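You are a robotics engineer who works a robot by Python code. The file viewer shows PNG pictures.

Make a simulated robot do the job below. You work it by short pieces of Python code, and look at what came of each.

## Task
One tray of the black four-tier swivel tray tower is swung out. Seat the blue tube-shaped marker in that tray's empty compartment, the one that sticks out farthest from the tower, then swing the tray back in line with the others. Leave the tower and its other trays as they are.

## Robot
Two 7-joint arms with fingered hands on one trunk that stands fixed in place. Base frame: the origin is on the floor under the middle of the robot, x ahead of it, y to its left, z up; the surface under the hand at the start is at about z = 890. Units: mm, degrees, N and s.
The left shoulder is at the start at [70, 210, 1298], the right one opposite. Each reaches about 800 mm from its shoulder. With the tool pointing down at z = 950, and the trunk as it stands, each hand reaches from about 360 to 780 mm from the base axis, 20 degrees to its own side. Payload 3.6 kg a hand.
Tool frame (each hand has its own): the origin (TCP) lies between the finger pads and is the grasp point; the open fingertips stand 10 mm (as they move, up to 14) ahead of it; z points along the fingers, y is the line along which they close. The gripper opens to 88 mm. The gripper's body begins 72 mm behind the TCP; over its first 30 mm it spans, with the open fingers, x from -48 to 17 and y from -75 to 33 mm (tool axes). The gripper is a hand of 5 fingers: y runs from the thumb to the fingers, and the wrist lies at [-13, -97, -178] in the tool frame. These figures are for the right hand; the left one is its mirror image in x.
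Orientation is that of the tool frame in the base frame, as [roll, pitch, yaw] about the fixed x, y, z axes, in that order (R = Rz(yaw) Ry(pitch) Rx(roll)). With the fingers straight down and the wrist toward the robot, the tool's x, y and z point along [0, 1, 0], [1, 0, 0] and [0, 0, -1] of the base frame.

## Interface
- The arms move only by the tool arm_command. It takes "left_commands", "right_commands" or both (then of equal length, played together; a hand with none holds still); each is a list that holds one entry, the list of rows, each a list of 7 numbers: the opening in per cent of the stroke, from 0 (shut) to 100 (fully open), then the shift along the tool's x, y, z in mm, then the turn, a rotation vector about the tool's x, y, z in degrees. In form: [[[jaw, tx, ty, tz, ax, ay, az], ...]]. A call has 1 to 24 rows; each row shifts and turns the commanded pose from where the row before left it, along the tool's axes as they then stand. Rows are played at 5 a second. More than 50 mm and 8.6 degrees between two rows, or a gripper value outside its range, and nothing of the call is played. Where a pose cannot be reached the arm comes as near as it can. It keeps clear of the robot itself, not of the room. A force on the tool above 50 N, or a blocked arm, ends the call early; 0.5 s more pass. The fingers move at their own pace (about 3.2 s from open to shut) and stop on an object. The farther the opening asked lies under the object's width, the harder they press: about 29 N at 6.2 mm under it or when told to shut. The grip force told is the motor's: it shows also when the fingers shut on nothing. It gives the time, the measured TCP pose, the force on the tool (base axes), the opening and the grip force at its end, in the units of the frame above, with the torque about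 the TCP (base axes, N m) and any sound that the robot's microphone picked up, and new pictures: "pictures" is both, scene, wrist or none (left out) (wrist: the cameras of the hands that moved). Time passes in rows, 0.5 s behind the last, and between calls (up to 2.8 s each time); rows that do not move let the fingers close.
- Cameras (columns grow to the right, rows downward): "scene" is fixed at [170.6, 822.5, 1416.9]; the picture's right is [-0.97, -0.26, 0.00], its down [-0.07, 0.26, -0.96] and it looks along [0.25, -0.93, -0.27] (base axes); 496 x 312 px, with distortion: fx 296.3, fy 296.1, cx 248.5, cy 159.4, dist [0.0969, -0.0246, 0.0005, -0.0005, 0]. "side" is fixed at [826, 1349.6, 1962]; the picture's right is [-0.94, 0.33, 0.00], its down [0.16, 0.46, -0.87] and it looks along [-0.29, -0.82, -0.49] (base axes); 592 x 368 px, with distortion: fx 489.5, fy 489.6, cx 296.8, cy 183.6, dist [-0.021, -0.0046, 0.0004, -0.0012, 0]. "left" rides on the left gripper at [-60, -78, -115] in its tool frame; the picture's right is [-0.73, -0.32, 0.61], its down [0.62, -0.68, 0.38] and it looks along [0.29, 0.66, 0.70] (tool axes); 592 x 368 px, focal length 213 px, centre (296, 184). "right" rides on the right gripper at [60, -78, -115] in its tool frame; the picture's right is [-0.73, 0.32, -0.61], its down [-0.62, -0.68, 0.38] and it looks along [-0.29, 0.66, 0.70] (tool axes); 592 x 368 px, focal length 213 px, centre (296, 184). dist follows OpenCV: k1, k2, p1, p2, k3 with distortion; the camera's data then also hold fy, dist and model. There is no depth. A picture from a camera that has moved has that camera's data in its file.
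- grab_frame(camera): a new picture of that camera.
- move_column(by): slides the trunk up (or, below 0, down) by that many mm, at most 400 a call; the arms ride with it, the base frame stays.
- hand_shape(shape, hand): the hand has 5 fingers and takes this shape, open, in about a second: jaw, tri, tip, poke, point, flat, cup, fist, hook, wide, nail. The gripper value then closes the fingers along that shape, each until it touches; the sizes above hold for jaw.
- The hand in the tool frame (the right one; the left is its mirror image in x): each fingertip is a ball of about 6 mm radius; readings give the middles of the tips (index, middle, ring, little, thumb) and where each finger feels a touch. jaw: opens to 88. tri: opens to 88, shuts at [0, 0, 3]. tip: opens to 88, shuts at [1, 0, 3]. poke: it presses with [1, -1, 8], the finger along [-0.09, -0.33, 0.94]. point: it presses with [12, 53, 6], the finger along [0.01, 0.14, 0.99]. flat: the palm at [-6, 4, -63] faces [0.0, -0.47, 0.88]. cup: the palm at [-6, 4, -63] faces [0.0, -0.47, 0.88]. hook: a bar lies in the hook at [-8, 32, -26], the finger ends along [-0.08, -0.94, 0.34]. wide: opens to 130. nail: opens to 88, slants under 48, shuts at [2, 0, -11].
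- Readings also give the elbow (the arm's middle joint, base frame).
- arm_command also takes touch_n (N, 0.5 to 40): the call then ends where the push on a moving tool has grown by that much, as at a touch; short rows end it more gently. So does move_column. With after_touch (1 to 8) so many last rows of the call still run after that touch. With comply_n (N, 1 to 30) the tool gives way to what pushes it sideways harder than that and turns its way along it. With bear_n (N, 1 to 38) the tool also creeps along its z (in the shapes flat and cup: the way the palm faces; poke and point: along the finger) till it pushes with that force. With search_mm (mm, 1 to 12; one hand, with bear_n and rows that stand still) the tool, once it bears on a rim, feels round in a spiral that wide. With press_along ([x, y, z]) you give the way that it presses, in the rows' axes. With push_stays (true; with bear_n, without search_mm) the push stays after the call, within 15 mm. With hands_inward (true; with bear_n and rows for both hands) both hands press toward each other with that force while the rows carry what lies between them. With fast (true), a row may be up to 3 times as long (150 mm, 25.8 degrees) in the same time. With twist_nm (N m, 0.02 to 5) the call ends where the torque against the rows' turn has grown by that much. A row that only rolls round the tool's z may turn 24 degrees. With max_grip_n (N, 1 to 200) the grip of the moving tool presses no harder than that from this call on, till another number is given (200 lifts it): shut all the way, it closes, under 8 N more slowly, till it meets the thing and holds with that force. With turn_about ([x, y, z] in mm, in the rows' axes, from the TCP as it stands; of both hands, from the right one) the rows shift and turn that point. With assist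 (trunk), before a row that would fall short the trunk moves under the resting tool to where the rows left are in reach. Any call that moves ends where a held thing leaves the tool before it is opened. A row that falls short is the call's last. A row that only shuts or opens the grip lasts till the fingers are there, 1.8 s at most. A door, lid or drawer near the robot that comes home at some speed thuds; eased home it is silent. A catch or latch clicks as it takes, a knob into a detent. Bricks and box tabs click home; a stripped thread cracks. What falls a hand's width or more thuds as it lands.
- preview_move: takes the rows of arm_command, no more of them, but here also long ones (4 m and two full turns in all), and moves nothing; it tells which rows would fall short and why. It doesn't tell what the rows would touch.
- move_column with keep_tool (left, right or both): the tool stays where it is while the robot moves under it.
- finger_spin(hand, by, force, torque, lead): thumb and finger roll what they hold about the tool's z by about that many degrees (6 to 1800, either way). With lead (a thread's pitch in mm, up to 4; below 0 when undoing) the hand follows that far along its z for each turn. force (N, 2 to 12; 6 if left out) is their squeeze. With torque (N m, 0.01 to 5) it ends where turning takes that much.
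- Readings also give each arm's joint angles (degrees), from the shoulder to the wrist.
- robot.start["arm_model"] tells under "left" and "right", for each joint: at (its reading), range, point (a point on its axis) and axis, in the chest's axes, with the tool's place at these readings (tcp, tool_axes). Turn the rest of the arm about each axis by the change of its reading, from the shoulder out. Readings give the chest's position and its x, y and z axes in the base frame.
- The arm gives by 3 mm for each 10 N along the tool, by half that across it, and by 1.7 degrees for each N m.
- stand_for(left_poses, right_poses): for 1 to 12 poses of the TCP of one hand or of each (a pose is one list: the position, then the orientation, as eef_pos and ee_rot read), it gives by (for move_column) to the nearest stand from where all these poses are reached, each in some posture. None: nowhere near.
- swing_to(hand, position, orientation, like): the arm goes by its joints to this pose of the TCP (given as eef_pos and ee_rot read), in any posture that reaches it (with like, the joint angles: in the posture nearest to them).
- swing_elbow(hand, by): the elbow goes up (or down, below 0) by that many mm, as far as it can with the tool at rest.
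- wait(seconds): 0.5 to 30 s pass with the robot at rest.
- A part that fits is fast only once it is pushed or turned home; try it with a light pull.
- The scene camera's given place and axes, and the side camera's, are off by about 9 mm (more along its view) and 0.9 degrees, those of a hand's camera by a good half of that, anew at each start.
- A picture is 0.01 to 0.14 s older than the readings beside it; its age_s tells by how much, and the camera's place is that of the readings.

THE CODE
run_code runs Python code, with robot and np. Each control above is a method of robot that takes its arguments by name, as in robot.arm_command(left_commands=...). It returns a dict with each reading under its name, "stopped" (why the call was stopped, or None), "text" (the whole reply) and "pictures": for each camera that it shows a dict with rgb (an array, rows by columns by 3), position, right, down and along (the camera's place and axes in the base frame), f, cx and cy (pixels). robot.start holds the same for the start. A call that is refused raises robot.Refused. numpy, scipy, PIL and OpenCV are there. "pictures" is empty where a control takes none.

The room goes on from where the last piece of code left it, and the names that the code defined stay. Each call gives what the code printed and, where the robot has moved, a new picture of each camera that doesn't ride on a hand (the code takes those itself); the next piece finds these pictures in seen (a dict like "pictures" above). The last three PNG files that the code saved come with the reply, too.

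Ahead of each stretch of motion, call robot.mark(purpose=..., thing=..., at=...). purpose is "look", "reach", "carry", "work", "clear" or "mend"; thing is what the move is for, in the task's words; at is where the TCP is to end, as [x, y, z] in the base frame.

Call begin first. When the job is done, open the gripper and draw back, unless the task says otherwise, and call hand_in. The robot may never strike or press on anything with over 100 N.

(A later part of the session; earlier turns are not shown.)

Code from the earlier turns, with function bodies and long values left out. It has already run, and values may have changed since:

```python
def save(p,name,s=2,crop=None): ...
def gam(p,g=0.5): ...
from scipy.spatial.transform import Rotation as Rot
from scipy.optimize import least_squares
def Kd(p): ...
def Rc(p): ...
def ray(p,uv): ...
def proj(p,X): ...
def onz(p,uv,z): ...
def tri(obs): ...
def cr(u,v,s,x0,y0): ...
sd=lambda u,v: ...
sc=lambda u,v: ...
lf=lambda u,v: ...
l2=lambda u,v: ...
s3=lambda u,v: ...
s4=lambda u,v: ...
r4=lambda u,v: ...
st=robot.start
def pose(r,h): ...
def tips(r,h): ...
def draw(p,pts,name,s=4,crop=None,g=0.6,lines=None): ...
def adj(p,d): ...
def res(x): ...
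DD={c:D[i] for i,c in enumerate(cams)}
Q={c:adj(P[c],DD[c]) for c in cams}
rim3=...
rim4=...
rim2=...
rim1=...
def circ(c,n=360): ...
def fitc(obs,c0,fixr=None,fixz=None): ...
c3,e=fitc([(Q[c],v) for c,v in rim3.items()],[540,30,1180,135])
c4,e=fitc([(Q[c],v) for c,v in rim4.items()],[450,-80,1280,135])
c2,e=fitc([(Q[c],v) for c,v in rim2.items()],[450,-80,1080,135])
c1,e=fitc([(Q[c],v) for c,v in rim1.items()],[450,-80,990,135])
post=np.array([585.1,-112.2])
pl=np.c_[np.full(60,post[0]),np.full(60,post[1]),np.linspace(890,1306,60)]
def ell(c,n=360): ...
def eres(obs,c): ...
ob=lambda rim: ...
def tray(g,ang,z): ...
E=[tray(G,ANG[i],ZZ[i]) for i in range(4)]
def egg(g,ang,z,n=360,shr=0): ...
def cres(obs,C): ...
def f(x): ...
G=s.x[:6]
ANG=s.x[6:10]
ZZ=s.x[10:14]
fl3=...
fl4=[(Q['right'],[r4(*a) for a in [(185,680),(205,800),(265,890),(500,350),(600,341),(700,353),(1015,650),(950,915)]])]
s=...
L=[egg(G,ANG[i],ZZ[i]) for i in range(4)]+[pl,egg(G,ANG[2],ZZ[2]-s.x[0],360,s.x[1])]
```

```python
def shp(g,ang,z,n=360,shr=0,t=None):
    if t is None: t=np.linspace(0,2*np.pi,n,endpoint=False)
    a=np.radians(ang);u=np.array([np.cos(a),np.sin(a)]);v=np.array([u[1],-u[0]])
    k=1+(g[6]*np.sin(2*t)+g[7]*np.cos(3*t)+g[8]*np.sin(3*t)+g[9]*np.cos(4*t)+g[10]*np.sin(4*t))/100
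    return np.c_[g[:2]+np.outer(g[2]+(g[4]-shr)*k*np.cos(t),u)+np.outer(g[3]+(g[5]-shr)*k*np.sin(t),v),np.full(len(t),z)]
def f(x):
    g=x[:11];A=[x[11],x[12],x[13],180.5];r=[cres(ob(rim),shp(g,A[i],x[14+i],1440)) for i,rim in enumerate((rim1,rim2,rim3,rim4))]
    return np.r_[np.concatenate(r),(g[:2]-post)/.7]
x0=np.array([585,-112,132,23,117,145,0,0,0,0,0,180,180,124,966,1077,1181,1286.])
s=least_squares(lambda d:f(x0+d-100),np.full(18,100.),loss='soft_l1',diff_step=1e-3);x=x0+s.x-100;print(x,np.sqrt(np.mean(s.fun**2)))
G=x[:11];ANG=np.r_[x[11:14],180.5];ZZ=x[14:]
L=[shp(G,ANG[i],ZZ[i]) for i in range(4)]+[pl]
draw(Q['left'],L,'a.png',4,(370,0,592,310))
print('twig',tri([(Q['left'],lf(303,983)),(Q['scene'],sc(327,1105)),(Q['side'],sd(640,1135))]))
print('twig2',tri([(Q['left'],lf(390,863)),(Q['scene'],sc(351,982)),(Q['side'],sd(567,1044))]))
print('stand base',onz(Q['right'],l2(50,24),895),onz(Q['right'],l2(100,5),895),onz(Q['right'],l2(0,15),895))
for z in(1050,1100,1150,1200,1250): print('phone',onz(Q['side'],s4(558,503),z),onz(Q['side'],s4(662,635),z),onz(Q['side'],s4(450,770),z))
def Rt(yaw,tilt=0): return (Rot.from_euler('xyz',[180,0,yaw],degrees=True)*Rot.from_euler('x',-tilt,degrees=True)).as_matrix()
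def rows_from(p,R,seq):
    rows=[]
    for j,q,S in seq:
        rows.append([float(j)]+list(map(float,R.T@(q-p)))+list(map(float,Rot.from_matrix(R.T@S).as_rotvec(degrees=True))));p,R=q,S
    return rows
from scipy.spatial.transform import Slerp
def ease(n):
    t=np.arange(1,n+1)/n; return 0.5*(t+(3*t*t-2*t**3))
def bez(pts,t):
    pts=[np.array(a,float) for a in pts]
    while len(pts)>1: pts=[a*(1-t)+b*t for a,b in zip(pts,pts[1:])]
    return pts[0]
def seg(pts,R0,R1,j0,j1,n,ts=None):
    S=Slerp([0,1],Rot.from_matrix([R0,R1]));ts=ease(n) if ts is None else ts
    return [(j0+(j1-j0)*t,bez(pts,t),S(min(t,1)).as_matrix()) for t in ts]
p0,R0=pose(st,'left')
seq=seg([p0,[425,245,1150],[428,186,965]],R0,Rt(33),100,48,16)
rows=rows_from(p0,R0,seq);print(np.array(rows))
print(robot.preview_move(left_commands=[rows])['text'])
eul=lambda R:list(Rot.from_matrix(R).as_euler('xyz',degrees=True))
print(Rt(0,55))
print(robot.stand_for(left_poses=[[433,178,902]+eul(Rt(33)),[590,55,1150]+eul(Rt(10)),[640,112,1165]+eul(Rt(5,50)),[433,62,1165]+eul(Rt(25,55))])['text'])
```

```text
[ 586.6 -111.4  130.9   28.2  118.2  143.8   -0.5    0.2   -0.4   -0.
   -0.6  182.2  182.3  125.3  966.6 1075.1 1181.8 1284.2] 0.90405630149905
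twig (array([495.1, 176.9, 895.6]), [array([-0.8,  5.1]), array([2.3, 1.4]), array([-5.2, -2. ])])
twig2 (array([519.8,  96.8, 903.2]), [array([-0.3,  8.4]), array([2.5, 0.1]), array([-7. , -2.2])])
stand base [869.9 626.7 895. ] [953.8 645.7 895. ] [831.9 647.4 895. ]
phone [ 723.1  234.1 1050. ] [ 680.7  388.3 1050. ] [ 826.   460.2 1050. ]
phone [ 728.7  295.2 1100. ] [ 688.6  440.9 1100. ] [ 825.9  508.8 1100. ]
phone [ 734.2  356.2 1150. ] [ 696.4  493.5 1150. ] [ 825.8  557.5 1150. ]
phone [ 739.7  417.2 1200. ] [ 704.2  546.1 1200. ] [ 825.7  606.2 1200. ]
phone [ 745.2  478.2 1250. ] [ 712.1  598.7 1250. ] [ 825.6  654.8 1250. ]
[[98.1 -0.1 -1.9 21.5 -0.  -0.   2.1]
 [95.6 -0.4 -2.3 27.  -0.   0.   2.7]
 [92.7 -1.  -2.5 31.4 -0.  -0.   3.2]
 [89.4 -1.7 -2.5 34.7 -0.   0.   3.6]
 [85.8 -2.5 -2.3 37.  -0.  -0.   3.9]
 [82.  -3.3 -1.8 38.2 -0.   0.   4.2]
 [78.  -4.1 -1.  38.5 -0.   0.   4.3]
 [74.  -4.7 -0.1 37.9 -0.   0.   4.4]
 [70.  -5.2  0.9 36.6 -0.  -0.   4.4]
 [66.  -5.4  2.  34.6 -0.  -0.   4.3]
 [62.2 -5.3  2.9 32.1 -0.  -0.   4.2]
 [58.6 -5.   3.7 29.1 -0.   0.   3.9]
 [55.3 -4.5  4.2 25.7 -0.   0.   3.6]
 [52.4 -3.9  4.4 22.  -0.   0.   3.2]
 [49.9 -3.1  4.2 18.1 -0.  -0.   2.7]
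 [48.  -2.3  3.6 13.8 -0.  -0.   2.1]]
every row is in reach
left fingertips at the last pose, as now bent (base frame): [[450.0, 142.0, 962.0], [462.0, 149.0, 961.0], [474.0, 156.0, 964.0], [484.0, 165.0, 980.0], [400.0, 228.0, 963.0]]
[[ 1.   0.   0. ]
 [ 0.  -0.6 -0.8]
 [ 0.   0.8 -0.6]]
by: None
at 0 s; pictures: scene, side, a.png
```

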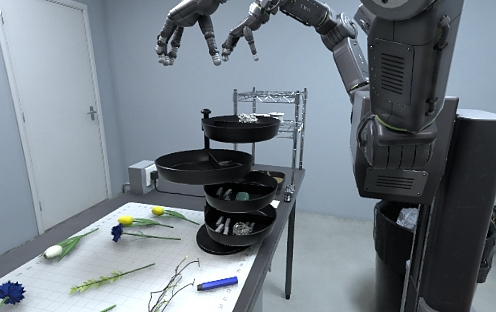

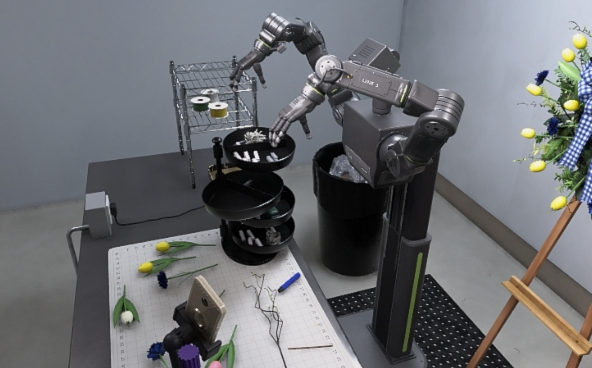

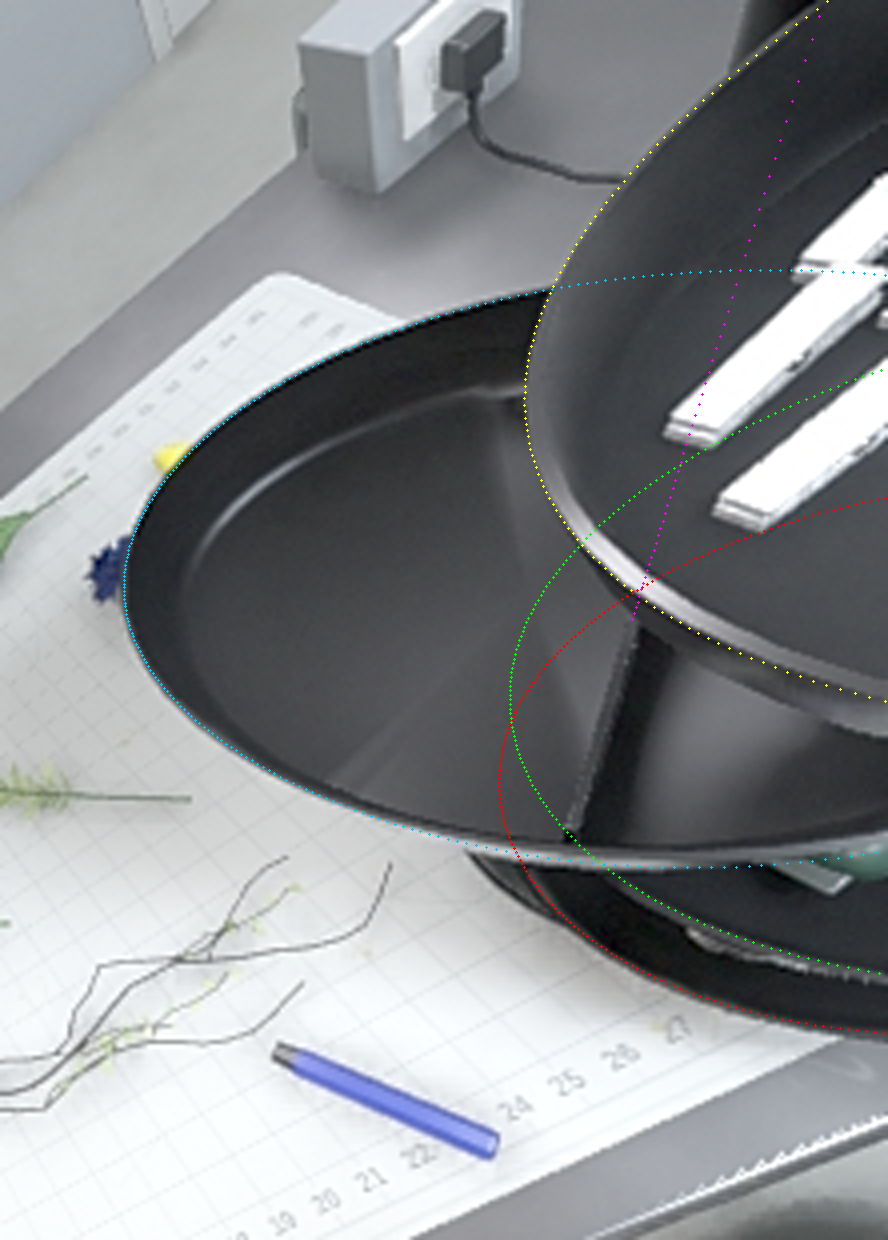

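```python
AM=st['arm_model']['left'];q0=np.array(AM['at']);PT=np.array(AM['point']);AX=np.array(AM['axis']);RG=np.array(AM['range'])
CH=np.array(st['chest position'])+[0,0,4];CA=np.array(st['chest axes']).T
def fk(q,dz=0):
    R=np.eye(3);t=np.zeros(3);pts=[]
    for i in range(7):
        pts.append(R@PT[i]+t);Ri=Rot.from_rotvec(AX[i]*np.radians(q[i]-q0[i])).as_matrix()
        t=t+R@(PT[i]-Ri@PT[i]);R=R@Ri
    o=CH+[0,0,dz]
    return CA@(R@np.array(AM['tcp'])+t)+o,CA@R@np.array(AM['tool_axes']).T,np.array(pts)@CA.T+o
print(fk(q0))
def ik(p,R,qi,dz=0,w=0.3):
    mid=RG.mean(1);hw=(RG[:,1]-RG[:,0])/2
    def f(q):
        a,B,_=fk(q,dz);return np.r_[a-p,3*Rot.from_matrix(B.T@R).as_rotvec(degrees=True),w*((q-mid)/hw)**3]
    s=least_squares(f,np.clip(qi,RG[:,0]+1,RG[:,1]-1),bounds=(RG[:,0],RG[:,1]),max_nfev=60);return s.x,np.linalg.norm(s.fun[:6])
q=q0
for j,p,R in seq: q,e=ik(p,R,q)
print(q,e,fk(q)[2][[3,5]])
qg=q
for nm,p,ors in [('grasp',[433,178,902],[(33,0)]),('place',[590,55,1150],[(10,0),(20,0),(33,0),(45,0)]),('push0',[640,112,1165],[(5,50),(20,50),(35,50),(5,25),(20,25),(20,0),(0,0)]),('push1',[433,62,1165],[(25,55),(10,55),(40,55),(25,40)])]:
    for y,t in ors:
        q,e=ik(np.array(p,float),Rt(y,t),qg)
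        print(nm,y,t,q,round(e,1),fk(q)[2][3],fk(q)[2][5],robot.stand_for(left_poses=[p+eul(Rt(y,t))])['text'])
```

```text
(array([ 450.6,  243.6, 1440.7]), array([[ 0.,  1.,  0.],
       [ 1., -0.,  0.],
       [ 0.,  0., -1.]]), array([[  70.8,  141.2, 1303.1],
       [  70.8,  209.1, 1303.2],
       [  78.5,  273.5, 1368.5],
       [ 120. ,  409.9, 1531.7],
       [ 199.4,  372.6, 1574.6],
       [ 353.4,  256.2, 1618.4],
       [ 386.6,  256.2, 1574.5]]))
[-65.4 132.9  22.8 117.7  27.6  -5.1  60.4] 0.0006489580430929481 [[ 279.5  426.1 1369.2]
 [ 385.8  274.2 1142.8]]
grasp 33 0 [-66.  147.   11.2 115.  -58.4 -14.7 153.7] 35.7 [ 320.3  371.6 1383. ] [ 382.9  274.1 1114.3] by: 0.0
place 10 0 [-66.  147.   57.3  86.5 -38.9  38.4 128.5] 32.8 [ 324.4  355.8 1398.9] [ 544.7  177.5 1325.9] by: 0.0
place 20 0 [-66.  147.   57.8  88.2 -47.3  35.2 144.1] 25.2 [ 324.4  355.7 1399.2] [ 538.6  170.5 1325.2] by: 0.0
place 33 0 [-66.  147.   58.8  91.  117.1 -32.9 -11.3] 17.9 [ 324.3  355.5 1399.6] [ 528.2  159.1 1325.1] by: 0.0
place 45 0 [-66.  147.   60.   94.1 100.4 -33.7  13.9] 14.8 [ 324.3  355.2 1400.1] [ 516.1  147.2 1325.2] by: 0.0
push0 5 50 [-66.  147.   30.2  73.9  50.9  57.9  52.1] 49.3 [ 323.3  364.  1388.1] [ 570.   308.5 1240.8] by: None
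push0 20 50 [-66.  147.   28.8  78.2  63.6  51.5  44.2] 22.7 [ 323.2  364.6 1387.7] [ 556.9  299.6 1223.9] by: -100.0
push0 35 50 [-66.  147.   28.1  84.7  82.8  46.   28.7] 0.0 [ 323.1  364.8 1387.4] [ 536.4  281.8 1205.1] by: 0.0
push0 5 25 [-66.  147.   42.2  70.6  14.4  48.4  78.2] 34.6 [ 324.3  360.  1392.5] [ 587.9  278.6 1294.7] by: None
push0 20 25 [-66.  147.   42.   73.1  16.7  38.8  84. ] 9.9 [ 324.3  360.  1392.4] [ 582.2  269.8 1287.5] by: 0.0
push0 20 0 [-66.  147.   55.3  75.4 -36.   42.  128.6] 29.3 [ 324.5  356.3 1398. ] [ 578.2  222.7 1339.7] by: 0.0
push0 0 0 [-66.  147.   54.7  73.1 -27.4  49.5 105.5] 48.3 [ 324.5  356.4 1397.7] [ 583.9  232.9 1342.1] by: None
push1 25 55 [-59.3 128.4  26.6 128.3  87.4  43.5  -4.8] 0.0 [ 256.6  441.7 1383.1] [ 359.3  249.7 1187.6] by: 0.0
push1 10 55 [-61.1 132.   28.5 116.9  61.4  49.1  21.5] 0.0 [ 271.8  428.  1385. ] [ 410.4  262.4 1187.6] by: 0.0
push1 40 55 [-60.5 129.6  26.4 138.  116.2  52.1 -32.7] 0.0 [ 262.5  437.3 1381.7] [ 313.2  224.2 1187.6] by: 0.0
push1 25 40 [-53.2 125.8  32.1 130.8  92.3  20.2  -2.5] 0.0 [ 239.2  449.  1398.4] [ 364.7  238.2 1238.9] by: 0.0
at 0 s; pictures: scene, side
```

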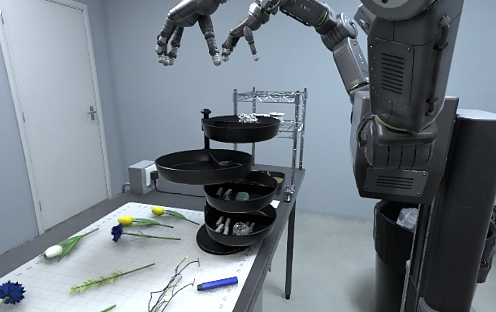

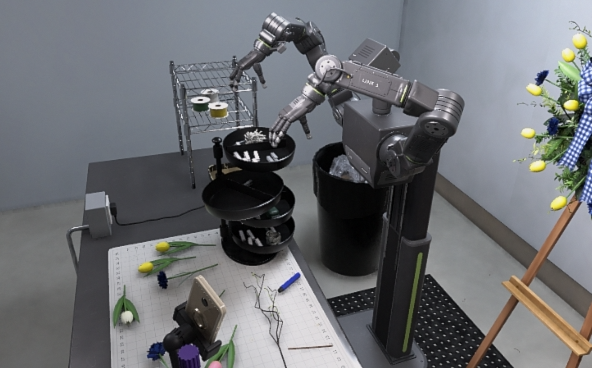

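```python
A=lambda *a:np.array(a,float)
way=[(80,A(432,235,1200),Rt(60)),(48,A(428,186,965),Rt(33)),(48,A(433,178,902),Rt(33)),(10,A(430,195,1050),Rt(33)),(10,A(450,190,1220),Rt(30)),(10,A(590,55,1220),Rt(20)),(10,A(590,55,1150),Rt(20)),(40,A(590,55,1220),Rt(20)),(0,A(650,135,1220),Rt(25,15)),(0,A(640,112,1165),Rt(25,25)),(0,A(530,112,1165),Rt(25,40)),(0,A(433,62,1165),Rt(25,55))]
print(robot.preview_move(left_commands=[rows_from(p0,R0,way)])['text'])
rng=np.random.default_rng(0)
sols=[]
for k in range(40):
    qi=rng.uniform(RG[:,0],RG[:,1]);q,e=ik(A(428,186,965),Rt(33),qi,w=1)
    if e<1 and not any(np.abs(q-s_).max()<12 for s_ in sols): sols.append(q)
for q in sols:
    path=np.array([fk(q0+(q-q0)*t)[0] for t in np.linspace(0,1,11)])
    d=path[-1]-path[0];d/=np.linalg.norm(d);dev=np.linalg.norm(np.cross(path-path[0],d),axis=1).max()
    print(q,fk(q)[2][3],'dev',round(dev))
```

```text
left hand would fall short: row 3, 6, 7, 8, 9, 10, 11, 12 (row 3: joint 1, 2 at its end (1 is at the shoulder); short by 33.0 mm and 0.0 degrees; another posture of the arm reaches the last pose; with assist the robot looks for a place from which the rows are in reach)
left fingertips at the last pose, as now bent (base frame): [[440.0, 33.0, 1203.0], [453.0, 37.0, 1203.0], [465.0, 45.0, 1205.0], [471.0, 64.0, 1212.0], [420.0, 87.0, 1122.0]]
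[-65.4 132.9  22.8 117.7  27.6  -5.1  60.4] [ 279.5  426.1 1369.2] dev 144
[  22.1   57.8  -39.6  117.7 -113.    56.6  164.3] [ 158.9  458.9 1145.7] dev 220
[ 100.6   59.7 -135.9  117.7 -109.5   18.4 -172. ] [ 243.7  463.9 1314.4] dev 370
[ 20.   56.3 -36.6 117.7  66.4 -58.4 -16.6] [ 155.6  454.9 1137.8] dev 206
[ 33.8  63.2 -55.  117.7  69.3 -48.9 -11.8] [ 173.5  472.2 1179.8] dev 212
[ 43.8  65.6 -67.2 117.7  70.4 -44.1  -9.4] [ 183.5  477.4 1201.7] dev 218
at 0 s; pictures: scene, side
```

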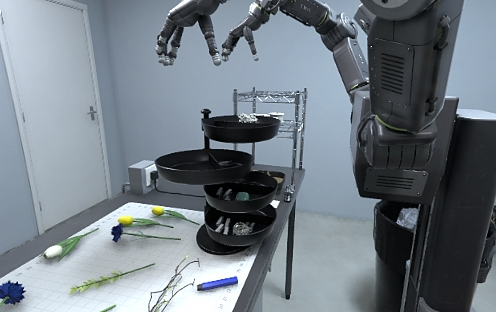

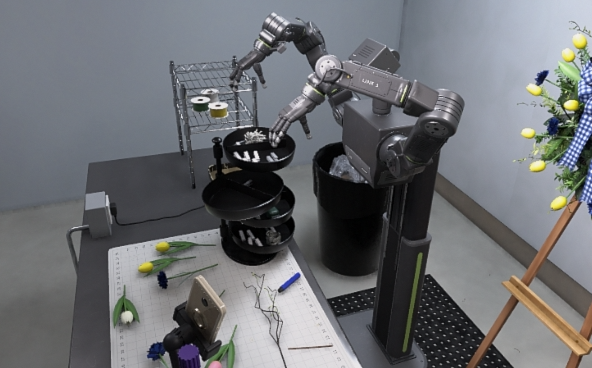

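```python
def tower(a3=None):
    pts=[pl]
    for i in range(4):
        a=ANG[i] if (i!=2 or a3 is None) else a3
        for dz,sh in((0,0),(22,5),(45,11)): pts.append(shp(G,a,ZZ[i]-dz,120,sh))
    return np.vstack(pts)
from scipy.spatial import cKDTree
TW=cKDTree(tower())
def hand_spheres(op=88):
    h=op/2+6;S=[]
    for x in(-5,9,23,36): S+=[(x,h,2 if x<30 else -14,7),(x*1.1,h*.6+20,-25,10),(x*1.1,h*.3+20,-50,10),(x*1.1,14,-75,13)]
    S+=[(0,-h,1,8),(0,-h*.7-10,-25,10),(-3,-h*.4-20,-50,12),(-3,-35,-80,15)]
    S+=[(13,-15,-100,38),(13,-50,-125,40),(13,-75,-155,45),(13,-97,-178,50),(-60,-78,-115,25),(-66,-92,-130,30)]
    return np.array(S,float)
def clear(p,R,op=88,T=None):
    S=hand_spheres(op);d=(T or TW).query(p+S[:,:3]@R.T)[0]-S[:,3];return d.min(),int(d.argmin())
for tgt,yaw in((A(428,186,965),33),(A(425,200,1000),33),(A(420,215,1050),33),(A(420,230,1100),38)):
    q,e=ik(tgt,Rt(yaw),A(20,56,-36,117,66,-58,-16),w=1);print(tgt,q,e)
    for t in np.linspace(0,1,11):
        p,R,pts=fk(q0+(q-q0)*t);d=(tgt-p0)/np.linalg.norm(tgt-p0)
        print('  ',round(t,1),p,R[:,2].round(2),pts[3],'dev',round(np.linalg.norm(np.cross(p-p0,d))),'clr',round(clear(p,R)[0]))
q=A(20,56,-36,117,66,-58,-16)
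for j,p,R in way[1:]:
    q,e=ik(p,R,q,w=1);print(p,q,round(e,1),fk(q)[2][3],clear(p,R,j*.88))
print('lower trunk')
q=qg
for j,p,R in way[1:]:
    q,e=ik(p,R,q,dz=-110,w=1);print(p,q,round(e,1),fk(q,-110)[2][3])
```

```text
[428. 186. 965.] [ 39.9  64.8 -62.5 117.7  70.  -45.9 -10.3] 0.003921230217745592
   0.0 [ 450.6  243.6 1440.7] [ 0.  0. -1.] [ 120.   409.9 1531.7] dev 2 clr 232
   0.1 [ 457.9  313.9 1412.2] [ 0.  0. -1.] [ 103.1  439.8 1505. ] dev 72 clr 276
   0.2 [ 459.   371.3 1369.9] [ 0.  0. -1.] [  90.4  465.5 1473. ] dev 135 clr 293
   0.3 [ 457.3  411.3 1316.4] [-0. -0. -1.] [  82.5  486.5 1437. ] dev 181 clr 298
   0.4 [ 455.2  431.4 1255.5] [-0. -0. -1.] [  80.3  502.1 1398.3] dev 208 clr 293
   0.5 [ 454.   430.5 1191.9] [-0.1 -0.  -1. ] [  84.   512.  1358.4] dev 215 clr 278
   0.6 [ 453.7  409.4 1130.2] [-0.1 -0.  -1. ] [  93.6  516.  1318.9] dev 202 clr 252
   0.7 [ 453.1  370.5 1074.5] [-0.1 -0.  -1. ] [ 108.8  514.2 1281.4] dev 171 clr 219
   0.8 [ 450.2  317.2 1027.7] [-0.1 -0.  -1. ] [ 128.8  506.6 1247.3] dev 124 clr 178
   0.9 [442.6 254.1 991.2] [-0.1  0.  -1. ] [ 152.9  493.6 1217.7] dev 66 clr 136
   1.0 [428. 186. 965.] [-0. -0. -1.] [ 179.8  475.8 1193.7] dev 0 clr 78
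[ 425.  200. 1000.] [ 42.9  69.2 -60.9 121.   75.6 -48.1 -11.3] 0.0207578343068536
   0.0 [ 450.6  243.6 1440.7] [ 0.  0. -1.] [ 120.   409.9 1531.7] dev 2 clr 232
   0.1 [ 455.   309.9 1413.7] [ 0.  0. -1.] [ 102.1  438.1 1507. ] dev 68 clr 274
   0.2 [ 454.2  363.8 1374.5] [ 0.  0. -1.] [  88.3  462.8 1477.3] dev 125 clr 290
   0.3 [ 451.2  401.4 1325.2] [-0.  0. -1.] [  79.4  483.2 1443.7] dev 168 clr 293
   0.4 [ 448.3  420.6 1269.4] [-0.  0. -1.] [  76.2  499.  1407.6] dev 192 clr 286
   0.5 [ 446.7  420.6 1211.2] [-0.1 -0.  -1. ] [  78.9  509.8 1370.2] dev 198 clr 271
   0.6 [ 446.4  402.1 1154.7] [-0.1 -0.  -1. ] [  87.5  515.4 1333.2] dev 186 clr 243
   0.7 [ 446.1  367.2 1103.4] [-0.1 -0.  -1. ] [ 101.8  515.7 1298. ] dev 157 clr 210
   0.8 [ 443.9  319.1 1059.9] [-0.1 -0.  -1. ] [ 121.2  510.9 1266. ] dev 113 clr 169
   0.9 [ 437.6  261.9 1025.4] [-0.1  0.  -1. ] [ 144.7  501.2 1238.3] dev 60 clr 130
   1.0 [ 425.  200. 1000.] [-0. -0. -1.] [ 171.4  487.  1215.8] dev 0 clr 94
[ 420.  215. 1050.] [ 53.7  75.2 -64.9 124.6  84.2 -50.2 -12. ] 0.004689110009377705
   0.0 [ 450.6  243.6 1440.7] [ 0.  0. -1.] [ 120.   409.9 1531.7] dev 2 clr 232
   0.1 [ 450.4  307.  1417.2] [ 0.  0. -1.] [  98.4  436.1 1509.8] dev 64 clr 273
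   0.2 [ 445.9  358.1 1382.7] [ 0.  0. -1.] [  81.4  459.3 1482.8] dev 117 clr 292
   0.3 [ 440.4  393.7 1339.1] [-0.  0. -1.] [  70.   479.1 1451.8] dev 156 clr 294
   0.4 [ 436.2  411.7 1289.5] [-0. -0. -1.] [  64.9  494.9 1418.4] dev 178 clr 286
   0.5 [ 434.4  411.6 1237.8] [-0.1 -0.  -1. ] [  66.5  506.5 1384. ] dev 182 clr 268
   0.6 [ 434.6  394.6 1187.8] [-0.1 -0.  -1. ] [  74.7  513.6 1350.3] dev 169 clr 239
   0.7 [ 435.4  362.7 1142.6] [-0.1 -0.  -1. ] [  89.2  516.3 1319. ] dev 140 clr 200
   0.8 [ 434.7  319.3 1104.3] [-0.1 -0.  -1. ] [ 109.3  514.6 1291.3] dev 100 clr 160
   0.9 [ 430.2  268.6 1073.6] [-0. -0. -1.] [ 133.8  508.8 1268.6] dev 52 clr 117
   1.0 [ 420.  215. 1050.] [-0. -0. -1.] [ 161.6  499.1 1251.7] dev 0 clr 88
[ 420.  230. 1100.] [ 57.9  79.  -60.3 127.2  88.2 -55.1  -6.7] 0.023023769656591406
   0.0 [ 450.6  243.6 1440.7] [ 0.  0. -1.] [ 120.   409.9 1531.7] dev 2 clr 232
   0.1 [ 446.9  302.9 1420.8] [ 0.  0. -1.] [  96.8  434.6 1511.6] dev 59 clr 271
   0.2 [ 440.   350.6 1391.1] [ 0.  0. -1.] [  78.3  456.7 1486.5] dev 108 clr 293
   0.3 [ 432.9  384.  1353.3] [-0.  0. -1.] [  65.4  475.8 1457.6] dev 143 clr 295
   0.4 [ 427.8  401.6 1310.1] [-0. -0. -1.] [  58.9  491.5 1426.1] dev 163 clr 287
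   0.5 [ 425.5  402.9 1265.1] [-0. -0. -1.] [  59.1  503.4 1393.7] dev 166 clr 268
   0.6 [ 425.9  388.8 1221.4] [-0.1 -0.  -1. ] [  66.1  511.6 1362.1] dev 153 clr 240
   0.7 [ 427.5  361.3 1181.8] [-0.1 -0.  -1. ] [  79.4  515.8 1332.6] dev 128 clr 203
   0.8 [ 428.5  323.2 1148.2] [-0.1 -0.  -1. ] [  98.3  516.  1306.9] dev 91 clr 160
   0.9 [ 426.6  278.2 1121.1] [-0. -0. -1.] [ 121.9  512.5 1286. ] dev 47 clr 117
   1.0 [ 420.  230. 1100.] [-0. -0. -1.] [ 148.9  505.5 1271. ] dev 0 clr 80
[428. 186. 965.] [ 39.9  64.8 -62.5 117.7  70.  -45.9 -10.3] 0.0 [ 179.8  475.8 1193.7] (np.float64(89.56005588714751), 1)
[433. 178. 902.] [ 36.9  59.2 -67.2 109.1  65.7 -39.5 -12.9] 0.0 [ 188.   458.9 1165.8] (np.float64(85.22970362913917), 1)
[ 430.  195. 1050.] [ 64.8  71.8 -76.6 123.6  82.2 -48.7  -7.5] 0.0 [ 184.6  491.8 1257. ] (np.float64(75.17288930370232), 20)
[ 450.  190. 1220.] [108.3  67.8 -93.3 117.2 109.1 -62.5 -11. ] 0.0 [ 206.9  482.2 1346.4] (np.float64(70.18718811508431), 0)
[ 590.   55. 1220.] [102.6  29.7 -93.1  74.9 116.2 -62.5 -27.9] 0.0 [ 345.1  336.1 1362.9] (np.float64(41.70210115798101), 3)
[ 590.   55. 1150.] [ 93.1  31.1 -90.4  77.8 108.6 -58.  -27.7] 0.0 [ 348.1  342.6 1318. ] (np.float64(22.2024578726744), 13)
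[ 590.   55. 1220.] [102.6  29.7 -93.1  74.9 116.2 -62.5 -27.9] 0.0 [ 345.1  336.1 1362.9] (np.float64(41.70210115798101), 3)
[ 650.  135. 1220.] [ 90.   36.5 -76.7  63.8 117.9 -61.4 -43.7] 0.0 [ 334.1  369.  1309.7] (np.float64(35.311461757115275), 0)
[ 640.  112. 1165.] [ 70.8  38.1 -59.6  73.1 110.4 -53.5 -45.9] 0.0 [ 318.1  378.9 1232.5] (np.float64(-0.5897809539558434), 0)
[ 530.  112. 1165.] [ 37.4  48.2 -30.9 106.7 104.5 -44.7 -40.8] 0.0 [ 221.5  428.  1147.1] (np.float64(-1.9214464230116182), 17)
[ 433.   62. 1165.] [ 10.3  42.6 -17.4 128.3  98.5 -32.9 -42.9] 0.0 [ 139.6  410.5 1080.2] (np.float64(-2.8391762505599063), 16)
lower trunk
[428. 186. 965.] [-46.2 123.8  25.9 125.6 100.1 -19.9  -6.2] 0.0 [ 219.7  456.9 1299.9]
[433. 178. 902.] [-57.6 131.1  24.3 121.3  75.8  -8.9  15.8] 0.0 [ 262.8  432.6 1283.7]
[ 430.  195. 1050.] [-34.8 117.7  32.1 125.2 114.5 -36.2 -14.2] 0.0 [ 180.3  473.5 1307.6]
[ 450.  190. 1220.] [-29.4 123.9  51.4 106.5 135.7 -61.5 -21.4] 0.0 [ 179.7  451.1 1349.9]
[ 590.   55. 1220.] [-66.  147.   86.8  76.4 122.5 -63.9 -25.6] 26.5 [ 320.9  352.  1302.8]
[ 590.   55. 1150.] [-66.  147.   75.6  80.3 126.5 -54.9 -29.1] 18.2 [ 322.8  352.7 1297.5]
[ 590.   55. 1220.] [-66.  147.   86.8  76.4 122.5 -63.9 -25.6] 26.5 [ 320.9  352.  1302.8]
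[ 650.  135. 1220.] [-66.  147.   77.1  56.4 142.8 -62.  -47.6] 5.2 [ 322.6  352.6 1298.2]
[ 640.  112. 1165.] [-66.  142.2  65.   70.2 161.5 -43.8 -60.9] 0.0 [ 311.9  376.6 1287.1]
[ 530.  112. 1165.] [-66.  118.3  68.6 107.5 164.  -23.4 -66.6] 1.4 [ 229.7  466.5 1252.3]
[ 433.   62. 1165.] [-41.3 120.3  32.5 133.1  86.8  26.7  10.6] 0.0 [ 200.1  466.3 1303.2]
at 0 s; pictures: none, as the robot has not moved
```

```python
tgt=A(425,200,1015)
q,e=ik(tgt,Rt(33),A(20,56,-36,117,66,-58,-16),w=1);print(q,e)
robot.mark(purpose='reach',thing='blue tube-shaped marker',at=[433,178,902])
r=robot.swing_to(hand='left',position=list(map(float,tgt)),orientation=[180,0,33],like=list(map(float,q)))
print(r['text'])
def grab(c):
    return adj(robot.grab_frame(camera=c)['pictures'][c],DD[c])
L1=grab('left');r1=r
mk=np.array([[479.1,207.2,900.3],[391.4,150.3,899.9]])
draw(L1,[mk,tips(r,'left')]+[shp(G,ANG[i],ZZ[i]) for i in range(2)],'a.png',2,g=.8)
```

```text
[ 49.6  70.8 -66.  122.2  77.7 -47.8 -10. ] 0.016223894864942044
t: 3.0
left_eef_pos: [492.5, 147.9, 1146.2]
left_ee_rot: [159.4, -3.0, 41.0]
left_ft_force: [1.6, -4.9, 12.7]
left_moment: [-0.02, -0.5, 0.05]
left_width: 86.0
left_grasp_force: 0.0
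left_shape: jaw
left_fingertips: [[-5.2, 49.0, 2.2], [8.7, 50.4, 3.3], [21.7, 55.0, -1.8], [39.1, 49.8, -17.3], [0.2, -50.2, 0.9]]
left_touch: [[-5.8, 36.2, -26.0], -, [25.2, 50.4, -18.9], [38.6, 54.0, -17.2], -]
left_joint angles: [53.4, 66.0, -53.0, 124.8, 72.2, -42.9, 5.3]
left_elbow: [197.5, 480.6, 1226.1]
right_eef_pos: [472.3, -117.6, 1469.2]
right_ee_rot: [-179.7, 0.0, 90.1]
right_ft_force: [-0.3, 0.8, 0.2]
right_moment: [0.0, -0.01, 0.0]
right_width: 87.6
right_grasp_force: 0.0
right_shape: jaw
right_fingertips: [[4.6, 49.3, 1.8], [-9.4, 50.1, 2.8], [-23.0, 50.5, 0.6], [-36.1, 47.8, -16.3], [-0.3, -50.4, 1.6]]
right_joint angles: [157.5, 30.0, -117.3, 90.6, -63.5, 80.0, -128.2]
right_elbow: [188.8, -338.9, 1552.3]
trunk travel left (down, up): [-834.0, 106.0]
chest position: [3.6, -0.5, 1305.6]
chest axes: [[1.0, -0.0002, -0.0027], [0.0002, 1.0, 0.0002], [0.0027, -0.0002, 1.0]]
stops so far: 1, the hardest at 67 N
stopped (left hand): the force on the tool passed its limit at 67 N (the readings are from after the stop); the commanded pose is now the measured one
at 3 s; hardest force stop 67 N; pictures: scene, side, a.png
```

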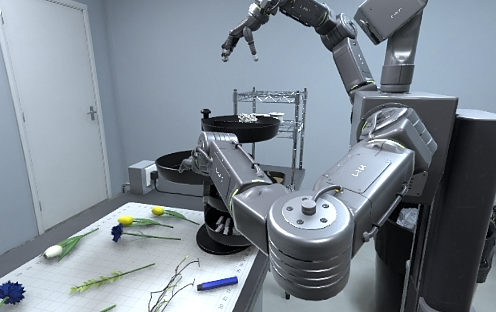

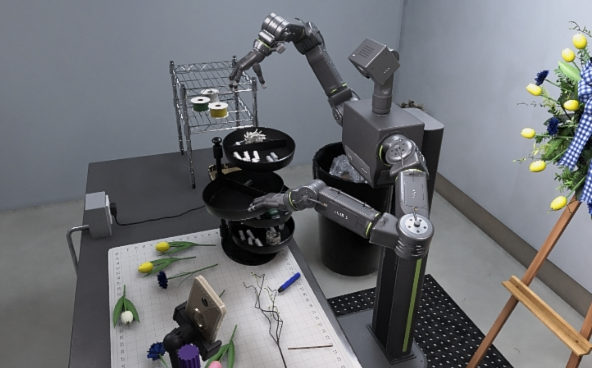

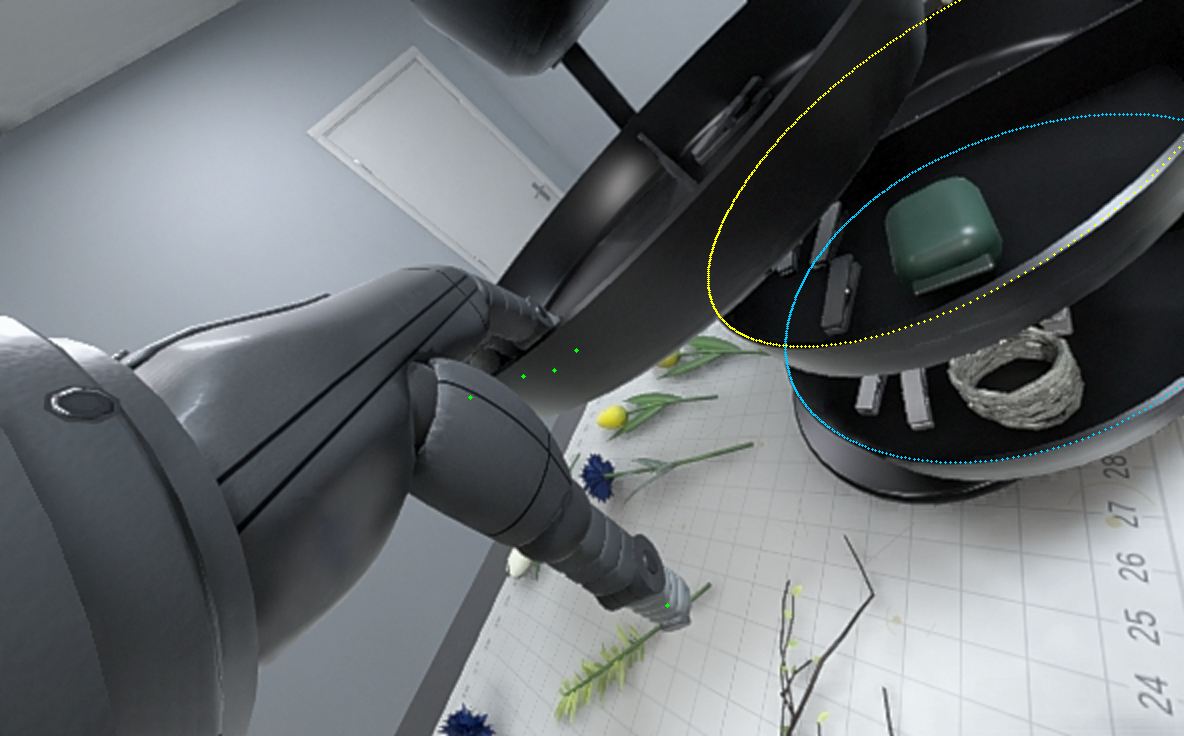

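```python
p,R=pose(r,'left');print(R.round(2),tips(r,'left'))
for t in r['left_touch']:
    if isinstance(t,(list,tuple,np.ndarray)): print('touch',p+R@np.array(t))
S1=grab('scene');D1=grab('side')
L=[shp(G,ANG[i],ZZ[i]) for i in range(4)]+[pl,tips(r,'left')]
draw(D1,L,'a.png',6,(170,100,340,310))
draw(S1,L,'b.png',6,(140,95,310,305))
draw(L1,L,'c.png',4,(200,0,500,260),g=.5)
```

```text
[[ 0.8  0.6  0.3]
 [ 0.7 -0.7 -0.2]
 [ 0.1  0.3 -0.9]] [[ 518.6  108.8 1161.1]
 [ 530.2  116.6 1161.3]
 [ 541.4  123.  1168.3]
 [ 547.2  141.8 1181.9]
 [ 462.8  183.9 1127.7]]
touch [ 502.9  124.2 1182.9]
touch [ 536.7  132.6 1182.9]
touch [ 549.4  138.4 1183.3]
at 3 s; pictures: a.png, b.png, c.png
```

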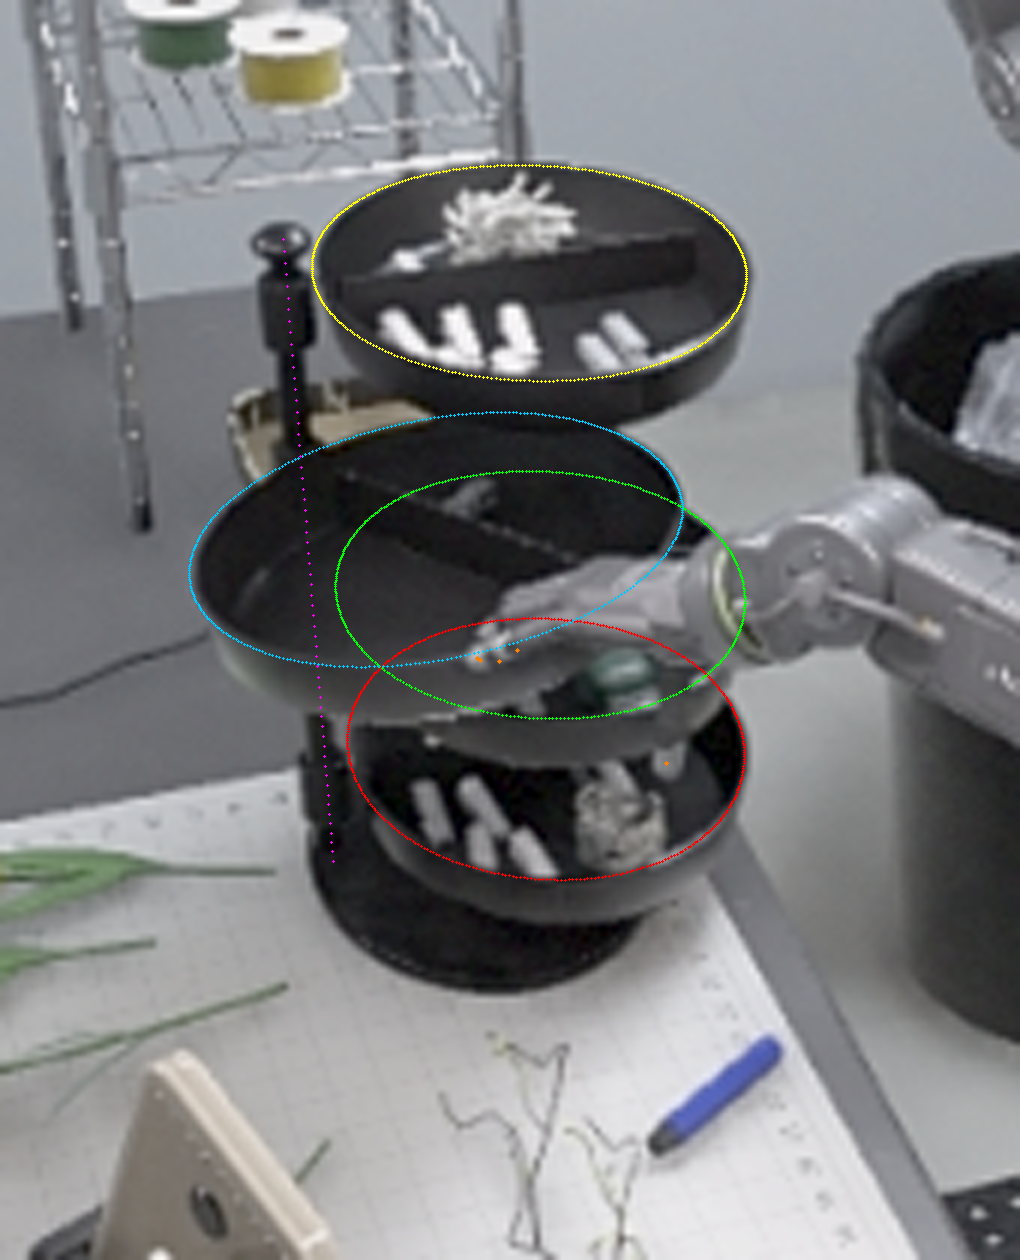

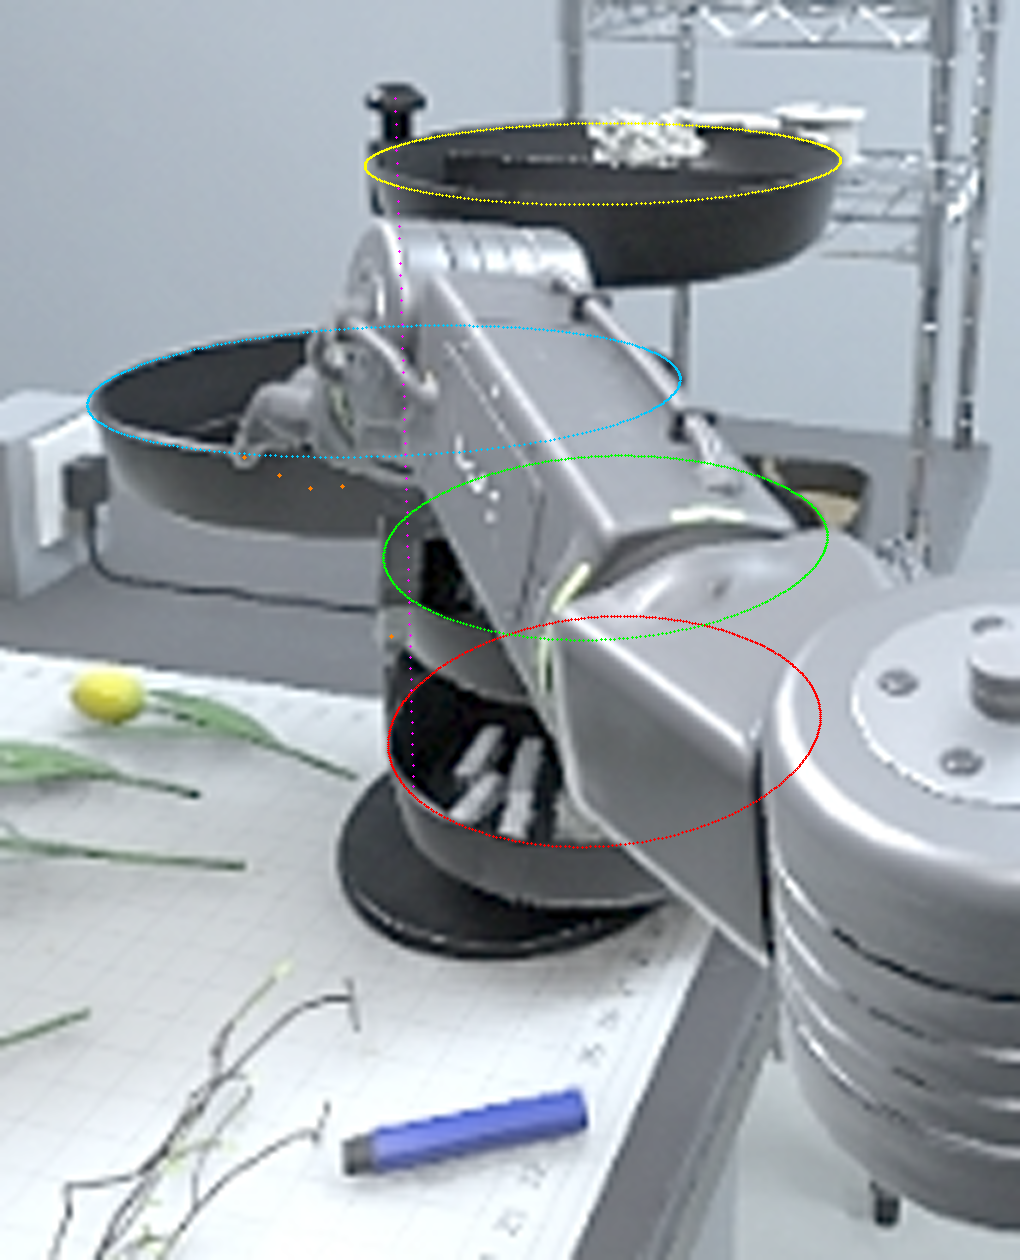

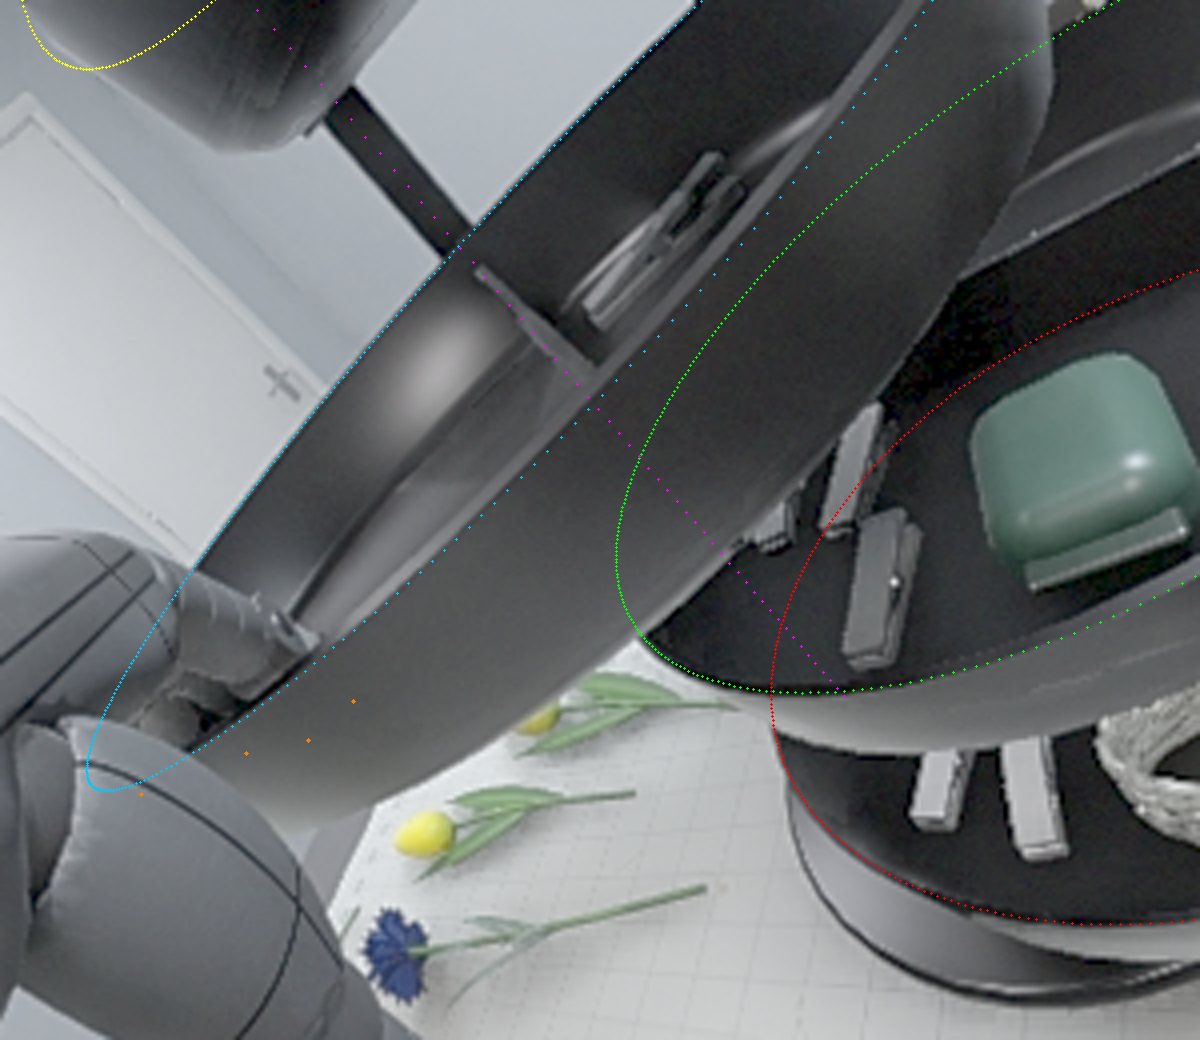

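```python
p,R=pose(r,'left')
Rg=Rt(33)
Rm=Slerp([0,1],Rot.from_matrix([R,Rg]))(0.4).as_matrix()
up=[(100,p+[0,0,z],R) for z in(8,22,38)]
pm=A(432,208,1175)
s1=up+seg([p+[0,0,38],p+[-10,10,66],pm+[8,-6,28],pm],R,Rm,100,75,6,ts=np.arange(1,7)/6)
pre=A(431,181,962)
s2=seg([pm,A(422,205,1080),pre],Rm,Rg,75,48,9)
for j,a,B in s1+s2: print(round(j),a,clear(a,B,88), (a+B@A(-5,49,2)))
print(robot.preview_move(left_commands=[rows_from(p,R,s1+s2+[(48,A(433,178,902),Rg)])])['text'])
```

```text
100 [ 492.5  147.9 1154.2] (np.float64(-1.4831501576341308), 12) [ 518.7  108.9 1169.3]
100 [ 492.5  147.9 1168.2] (np.float64(3.231880773950328), 8) [ 518.7  108.9 1183.3]
100 [ 492.5  147.9 1184.2] (np.float64(14.578170281825109), 8) [ 518.7  108.9 1199.3]
96 [ 485.1  155.4 1195.2] (np.float64(22.131149782642872), 8) [ 511.2  116.  1209.2]
92 [ 474.1  166.6 1200.5] (np.float64(24.868275471763592), 0) [ 500.1  126.7 1213.3]
88 [ 461.5  179.4 1200.6] (np.float64(27.785045702519497), 0) [ 487.3  139.1 1212.3]
83 [ 449.   192.  1196.1] (np.float64(33.98569588122706), 0) [ 474.7  151.3 1206.6]
79 [ 438.6  202.2 1187.3] (np.float64(41.06147438696832), 0) [ 464.1  161.1 1196.8]
75 [ 432.  208. 1175.] (np.float64(46.668205014060376), 0) [ 457.3  166.5 1183.3]
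73 [ 430.6  207.5 1161.1] (np.float64(48.13011932302766), 0) [ 455.8  165.7 1168.6]
70 [ 429.1  206.3 1141.2] (np.float64(47.999462062206334), 1) [ 454.   164.3 1147.7]
67 [ 427.7  204.4 1116.7] (np.float64(51.68955627782067), 1) [ 452.4  162.  1121.9]
63 [ 426.9  201.5 1088.9] (np.float64(56.02662663662257), 1) [ 451.2  158.8 1092.7]
60 [ 426.8  197.8 1059.4] (np.float64(66.59493761871504), 1) [ 450.7  154.7 1061.8]
56 [ 427.3  193.4 1029.9] (np.float64(79.95678208928189), 2) [ 450.8  150.1 1030.9]
53 [ 428.4  188.7 1002.4] (np.float64(85.4389221922896), 20) [ 451.6  145.2 1002.2]
50 [429.8 184.4 979. ] (np.float64(77.60970816764214), 0) [452.5 140.7 977.8]
48 [431. 181. 962.] (np.float64(72.65114366480867), 1) [453.5 137.2 960. ]
every row is in reach
left fingertips at the last pose, as now bent (base frame): [[447.0, 139.0, 896.0], [460.0, 146.0, 895.0], [473.0, 148.0, 900.0], [485.0, 162.0, 915.0], [398.0, 225.0, 899.0]]
at 3 s; pictures: scene, side
```

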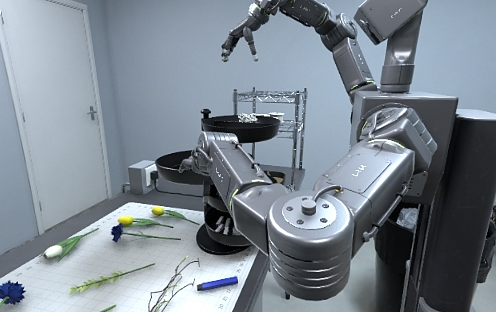

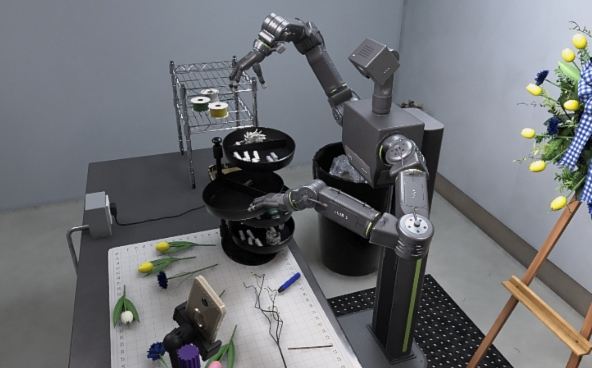

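```python
def show(r):
    print({k:r[k] for k in r if k.startswith('left_') or k in('stopped','t')}); 
    for l in r['text'].split('\n'):
        if not l.startswith(('left_','right_','chest','trunk','t:')): print(l)
robot.mark(purpose='mend',thing='swung-out tray',at=list(map(float,pm)))
r=robot.arm_command(left_commands=[rows_from(p,R,s1)]);show(r)
if r['stopped'] is None and np.linalg.norm(pose(r,'left')[0]-pm)<8 and np.linalg.norm(r['left_ft_force'])<4:
    robot.mark(purpose='reach',thing='blue tube-shaped marker',at=[433,178,902])
    r=robot.arm_command(left_commands=[rows_from(pm,Rm,s2)]);show(r)
    cp,cR=pre,Rg
L2=grab('left');r2=r
draw(L2,[mk,tips(r,'left')]+[shp(G,ANG[i],ZZ[i]) for i in range(2)],'a.png',2,g=.8)
draw(L2,[mk,tips(r,'left')],'b.png',6,(250,130,450,330),g=.9)
```

```text
{'stopped': None, 't': 6.1, 'left_eef_pos': [429.4, 211.7, 1171.8], 'left_ee_rot': [168.5, -1.5, 37.9], 'left_ft_force': [0.3, 0.2, -1.1], 'left_moment': [0.01, -0.02, -0.02], 'left_width': 65.7, 'left_grasp_force': 0.1, 'left_shape': 'jaw', 'left_fingertips': [[-5.3, 38.9, 2.7], [9.5, 38.7, 3.1], [22.7, 40.0, -0.1], [36.5, 40.6, -12.1], [0.6, -40.0, 3.3]], 'left_joint angles': [54.6, 81.4, -47.7, 130.5, 94.1, -50.3, -6.5], 'left_elbow': [133.9, 507.5, 1275.9]}
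left joints allow a turn about the tool's z of: [110.0, -50.0]
stops so far: 1, the hardest at 67 N
{'stopped': None, 't': 8.3, 'left_eef_pos': [424.4, 183.2, 958.2], 'left_ee_rot': [-179.1, 0.7, 33.0], 'left_ft_force': [0.0, 0.6, -0.2], 'left_moment': [-0.01, -0.01, 0.01], 'left_width': 41.9, 'left_grasp_force': 0.0, 'left_shape': 'jaw', 'left_fingertips': [[-4.8, 26.8, 3.2], [9.1, 27.2, 3.2], [22.6, 27.9, -0.2], [36.5, 29.1, -9.9], [0.0, -27.9, 3.1]], 'left_joint angles': [40.8, 64.3, -65.0, 117.6, 68.7, -45.5, -8.6], 'left_elbow': [181.2, 477.4, 1187.3]}
left joints allow a turn about the tool's z of: [180.0, -60.0]
stops so far: 1, the hardest at 67 N
at 8 s; pictures: scene, side, a.png, b.png
```

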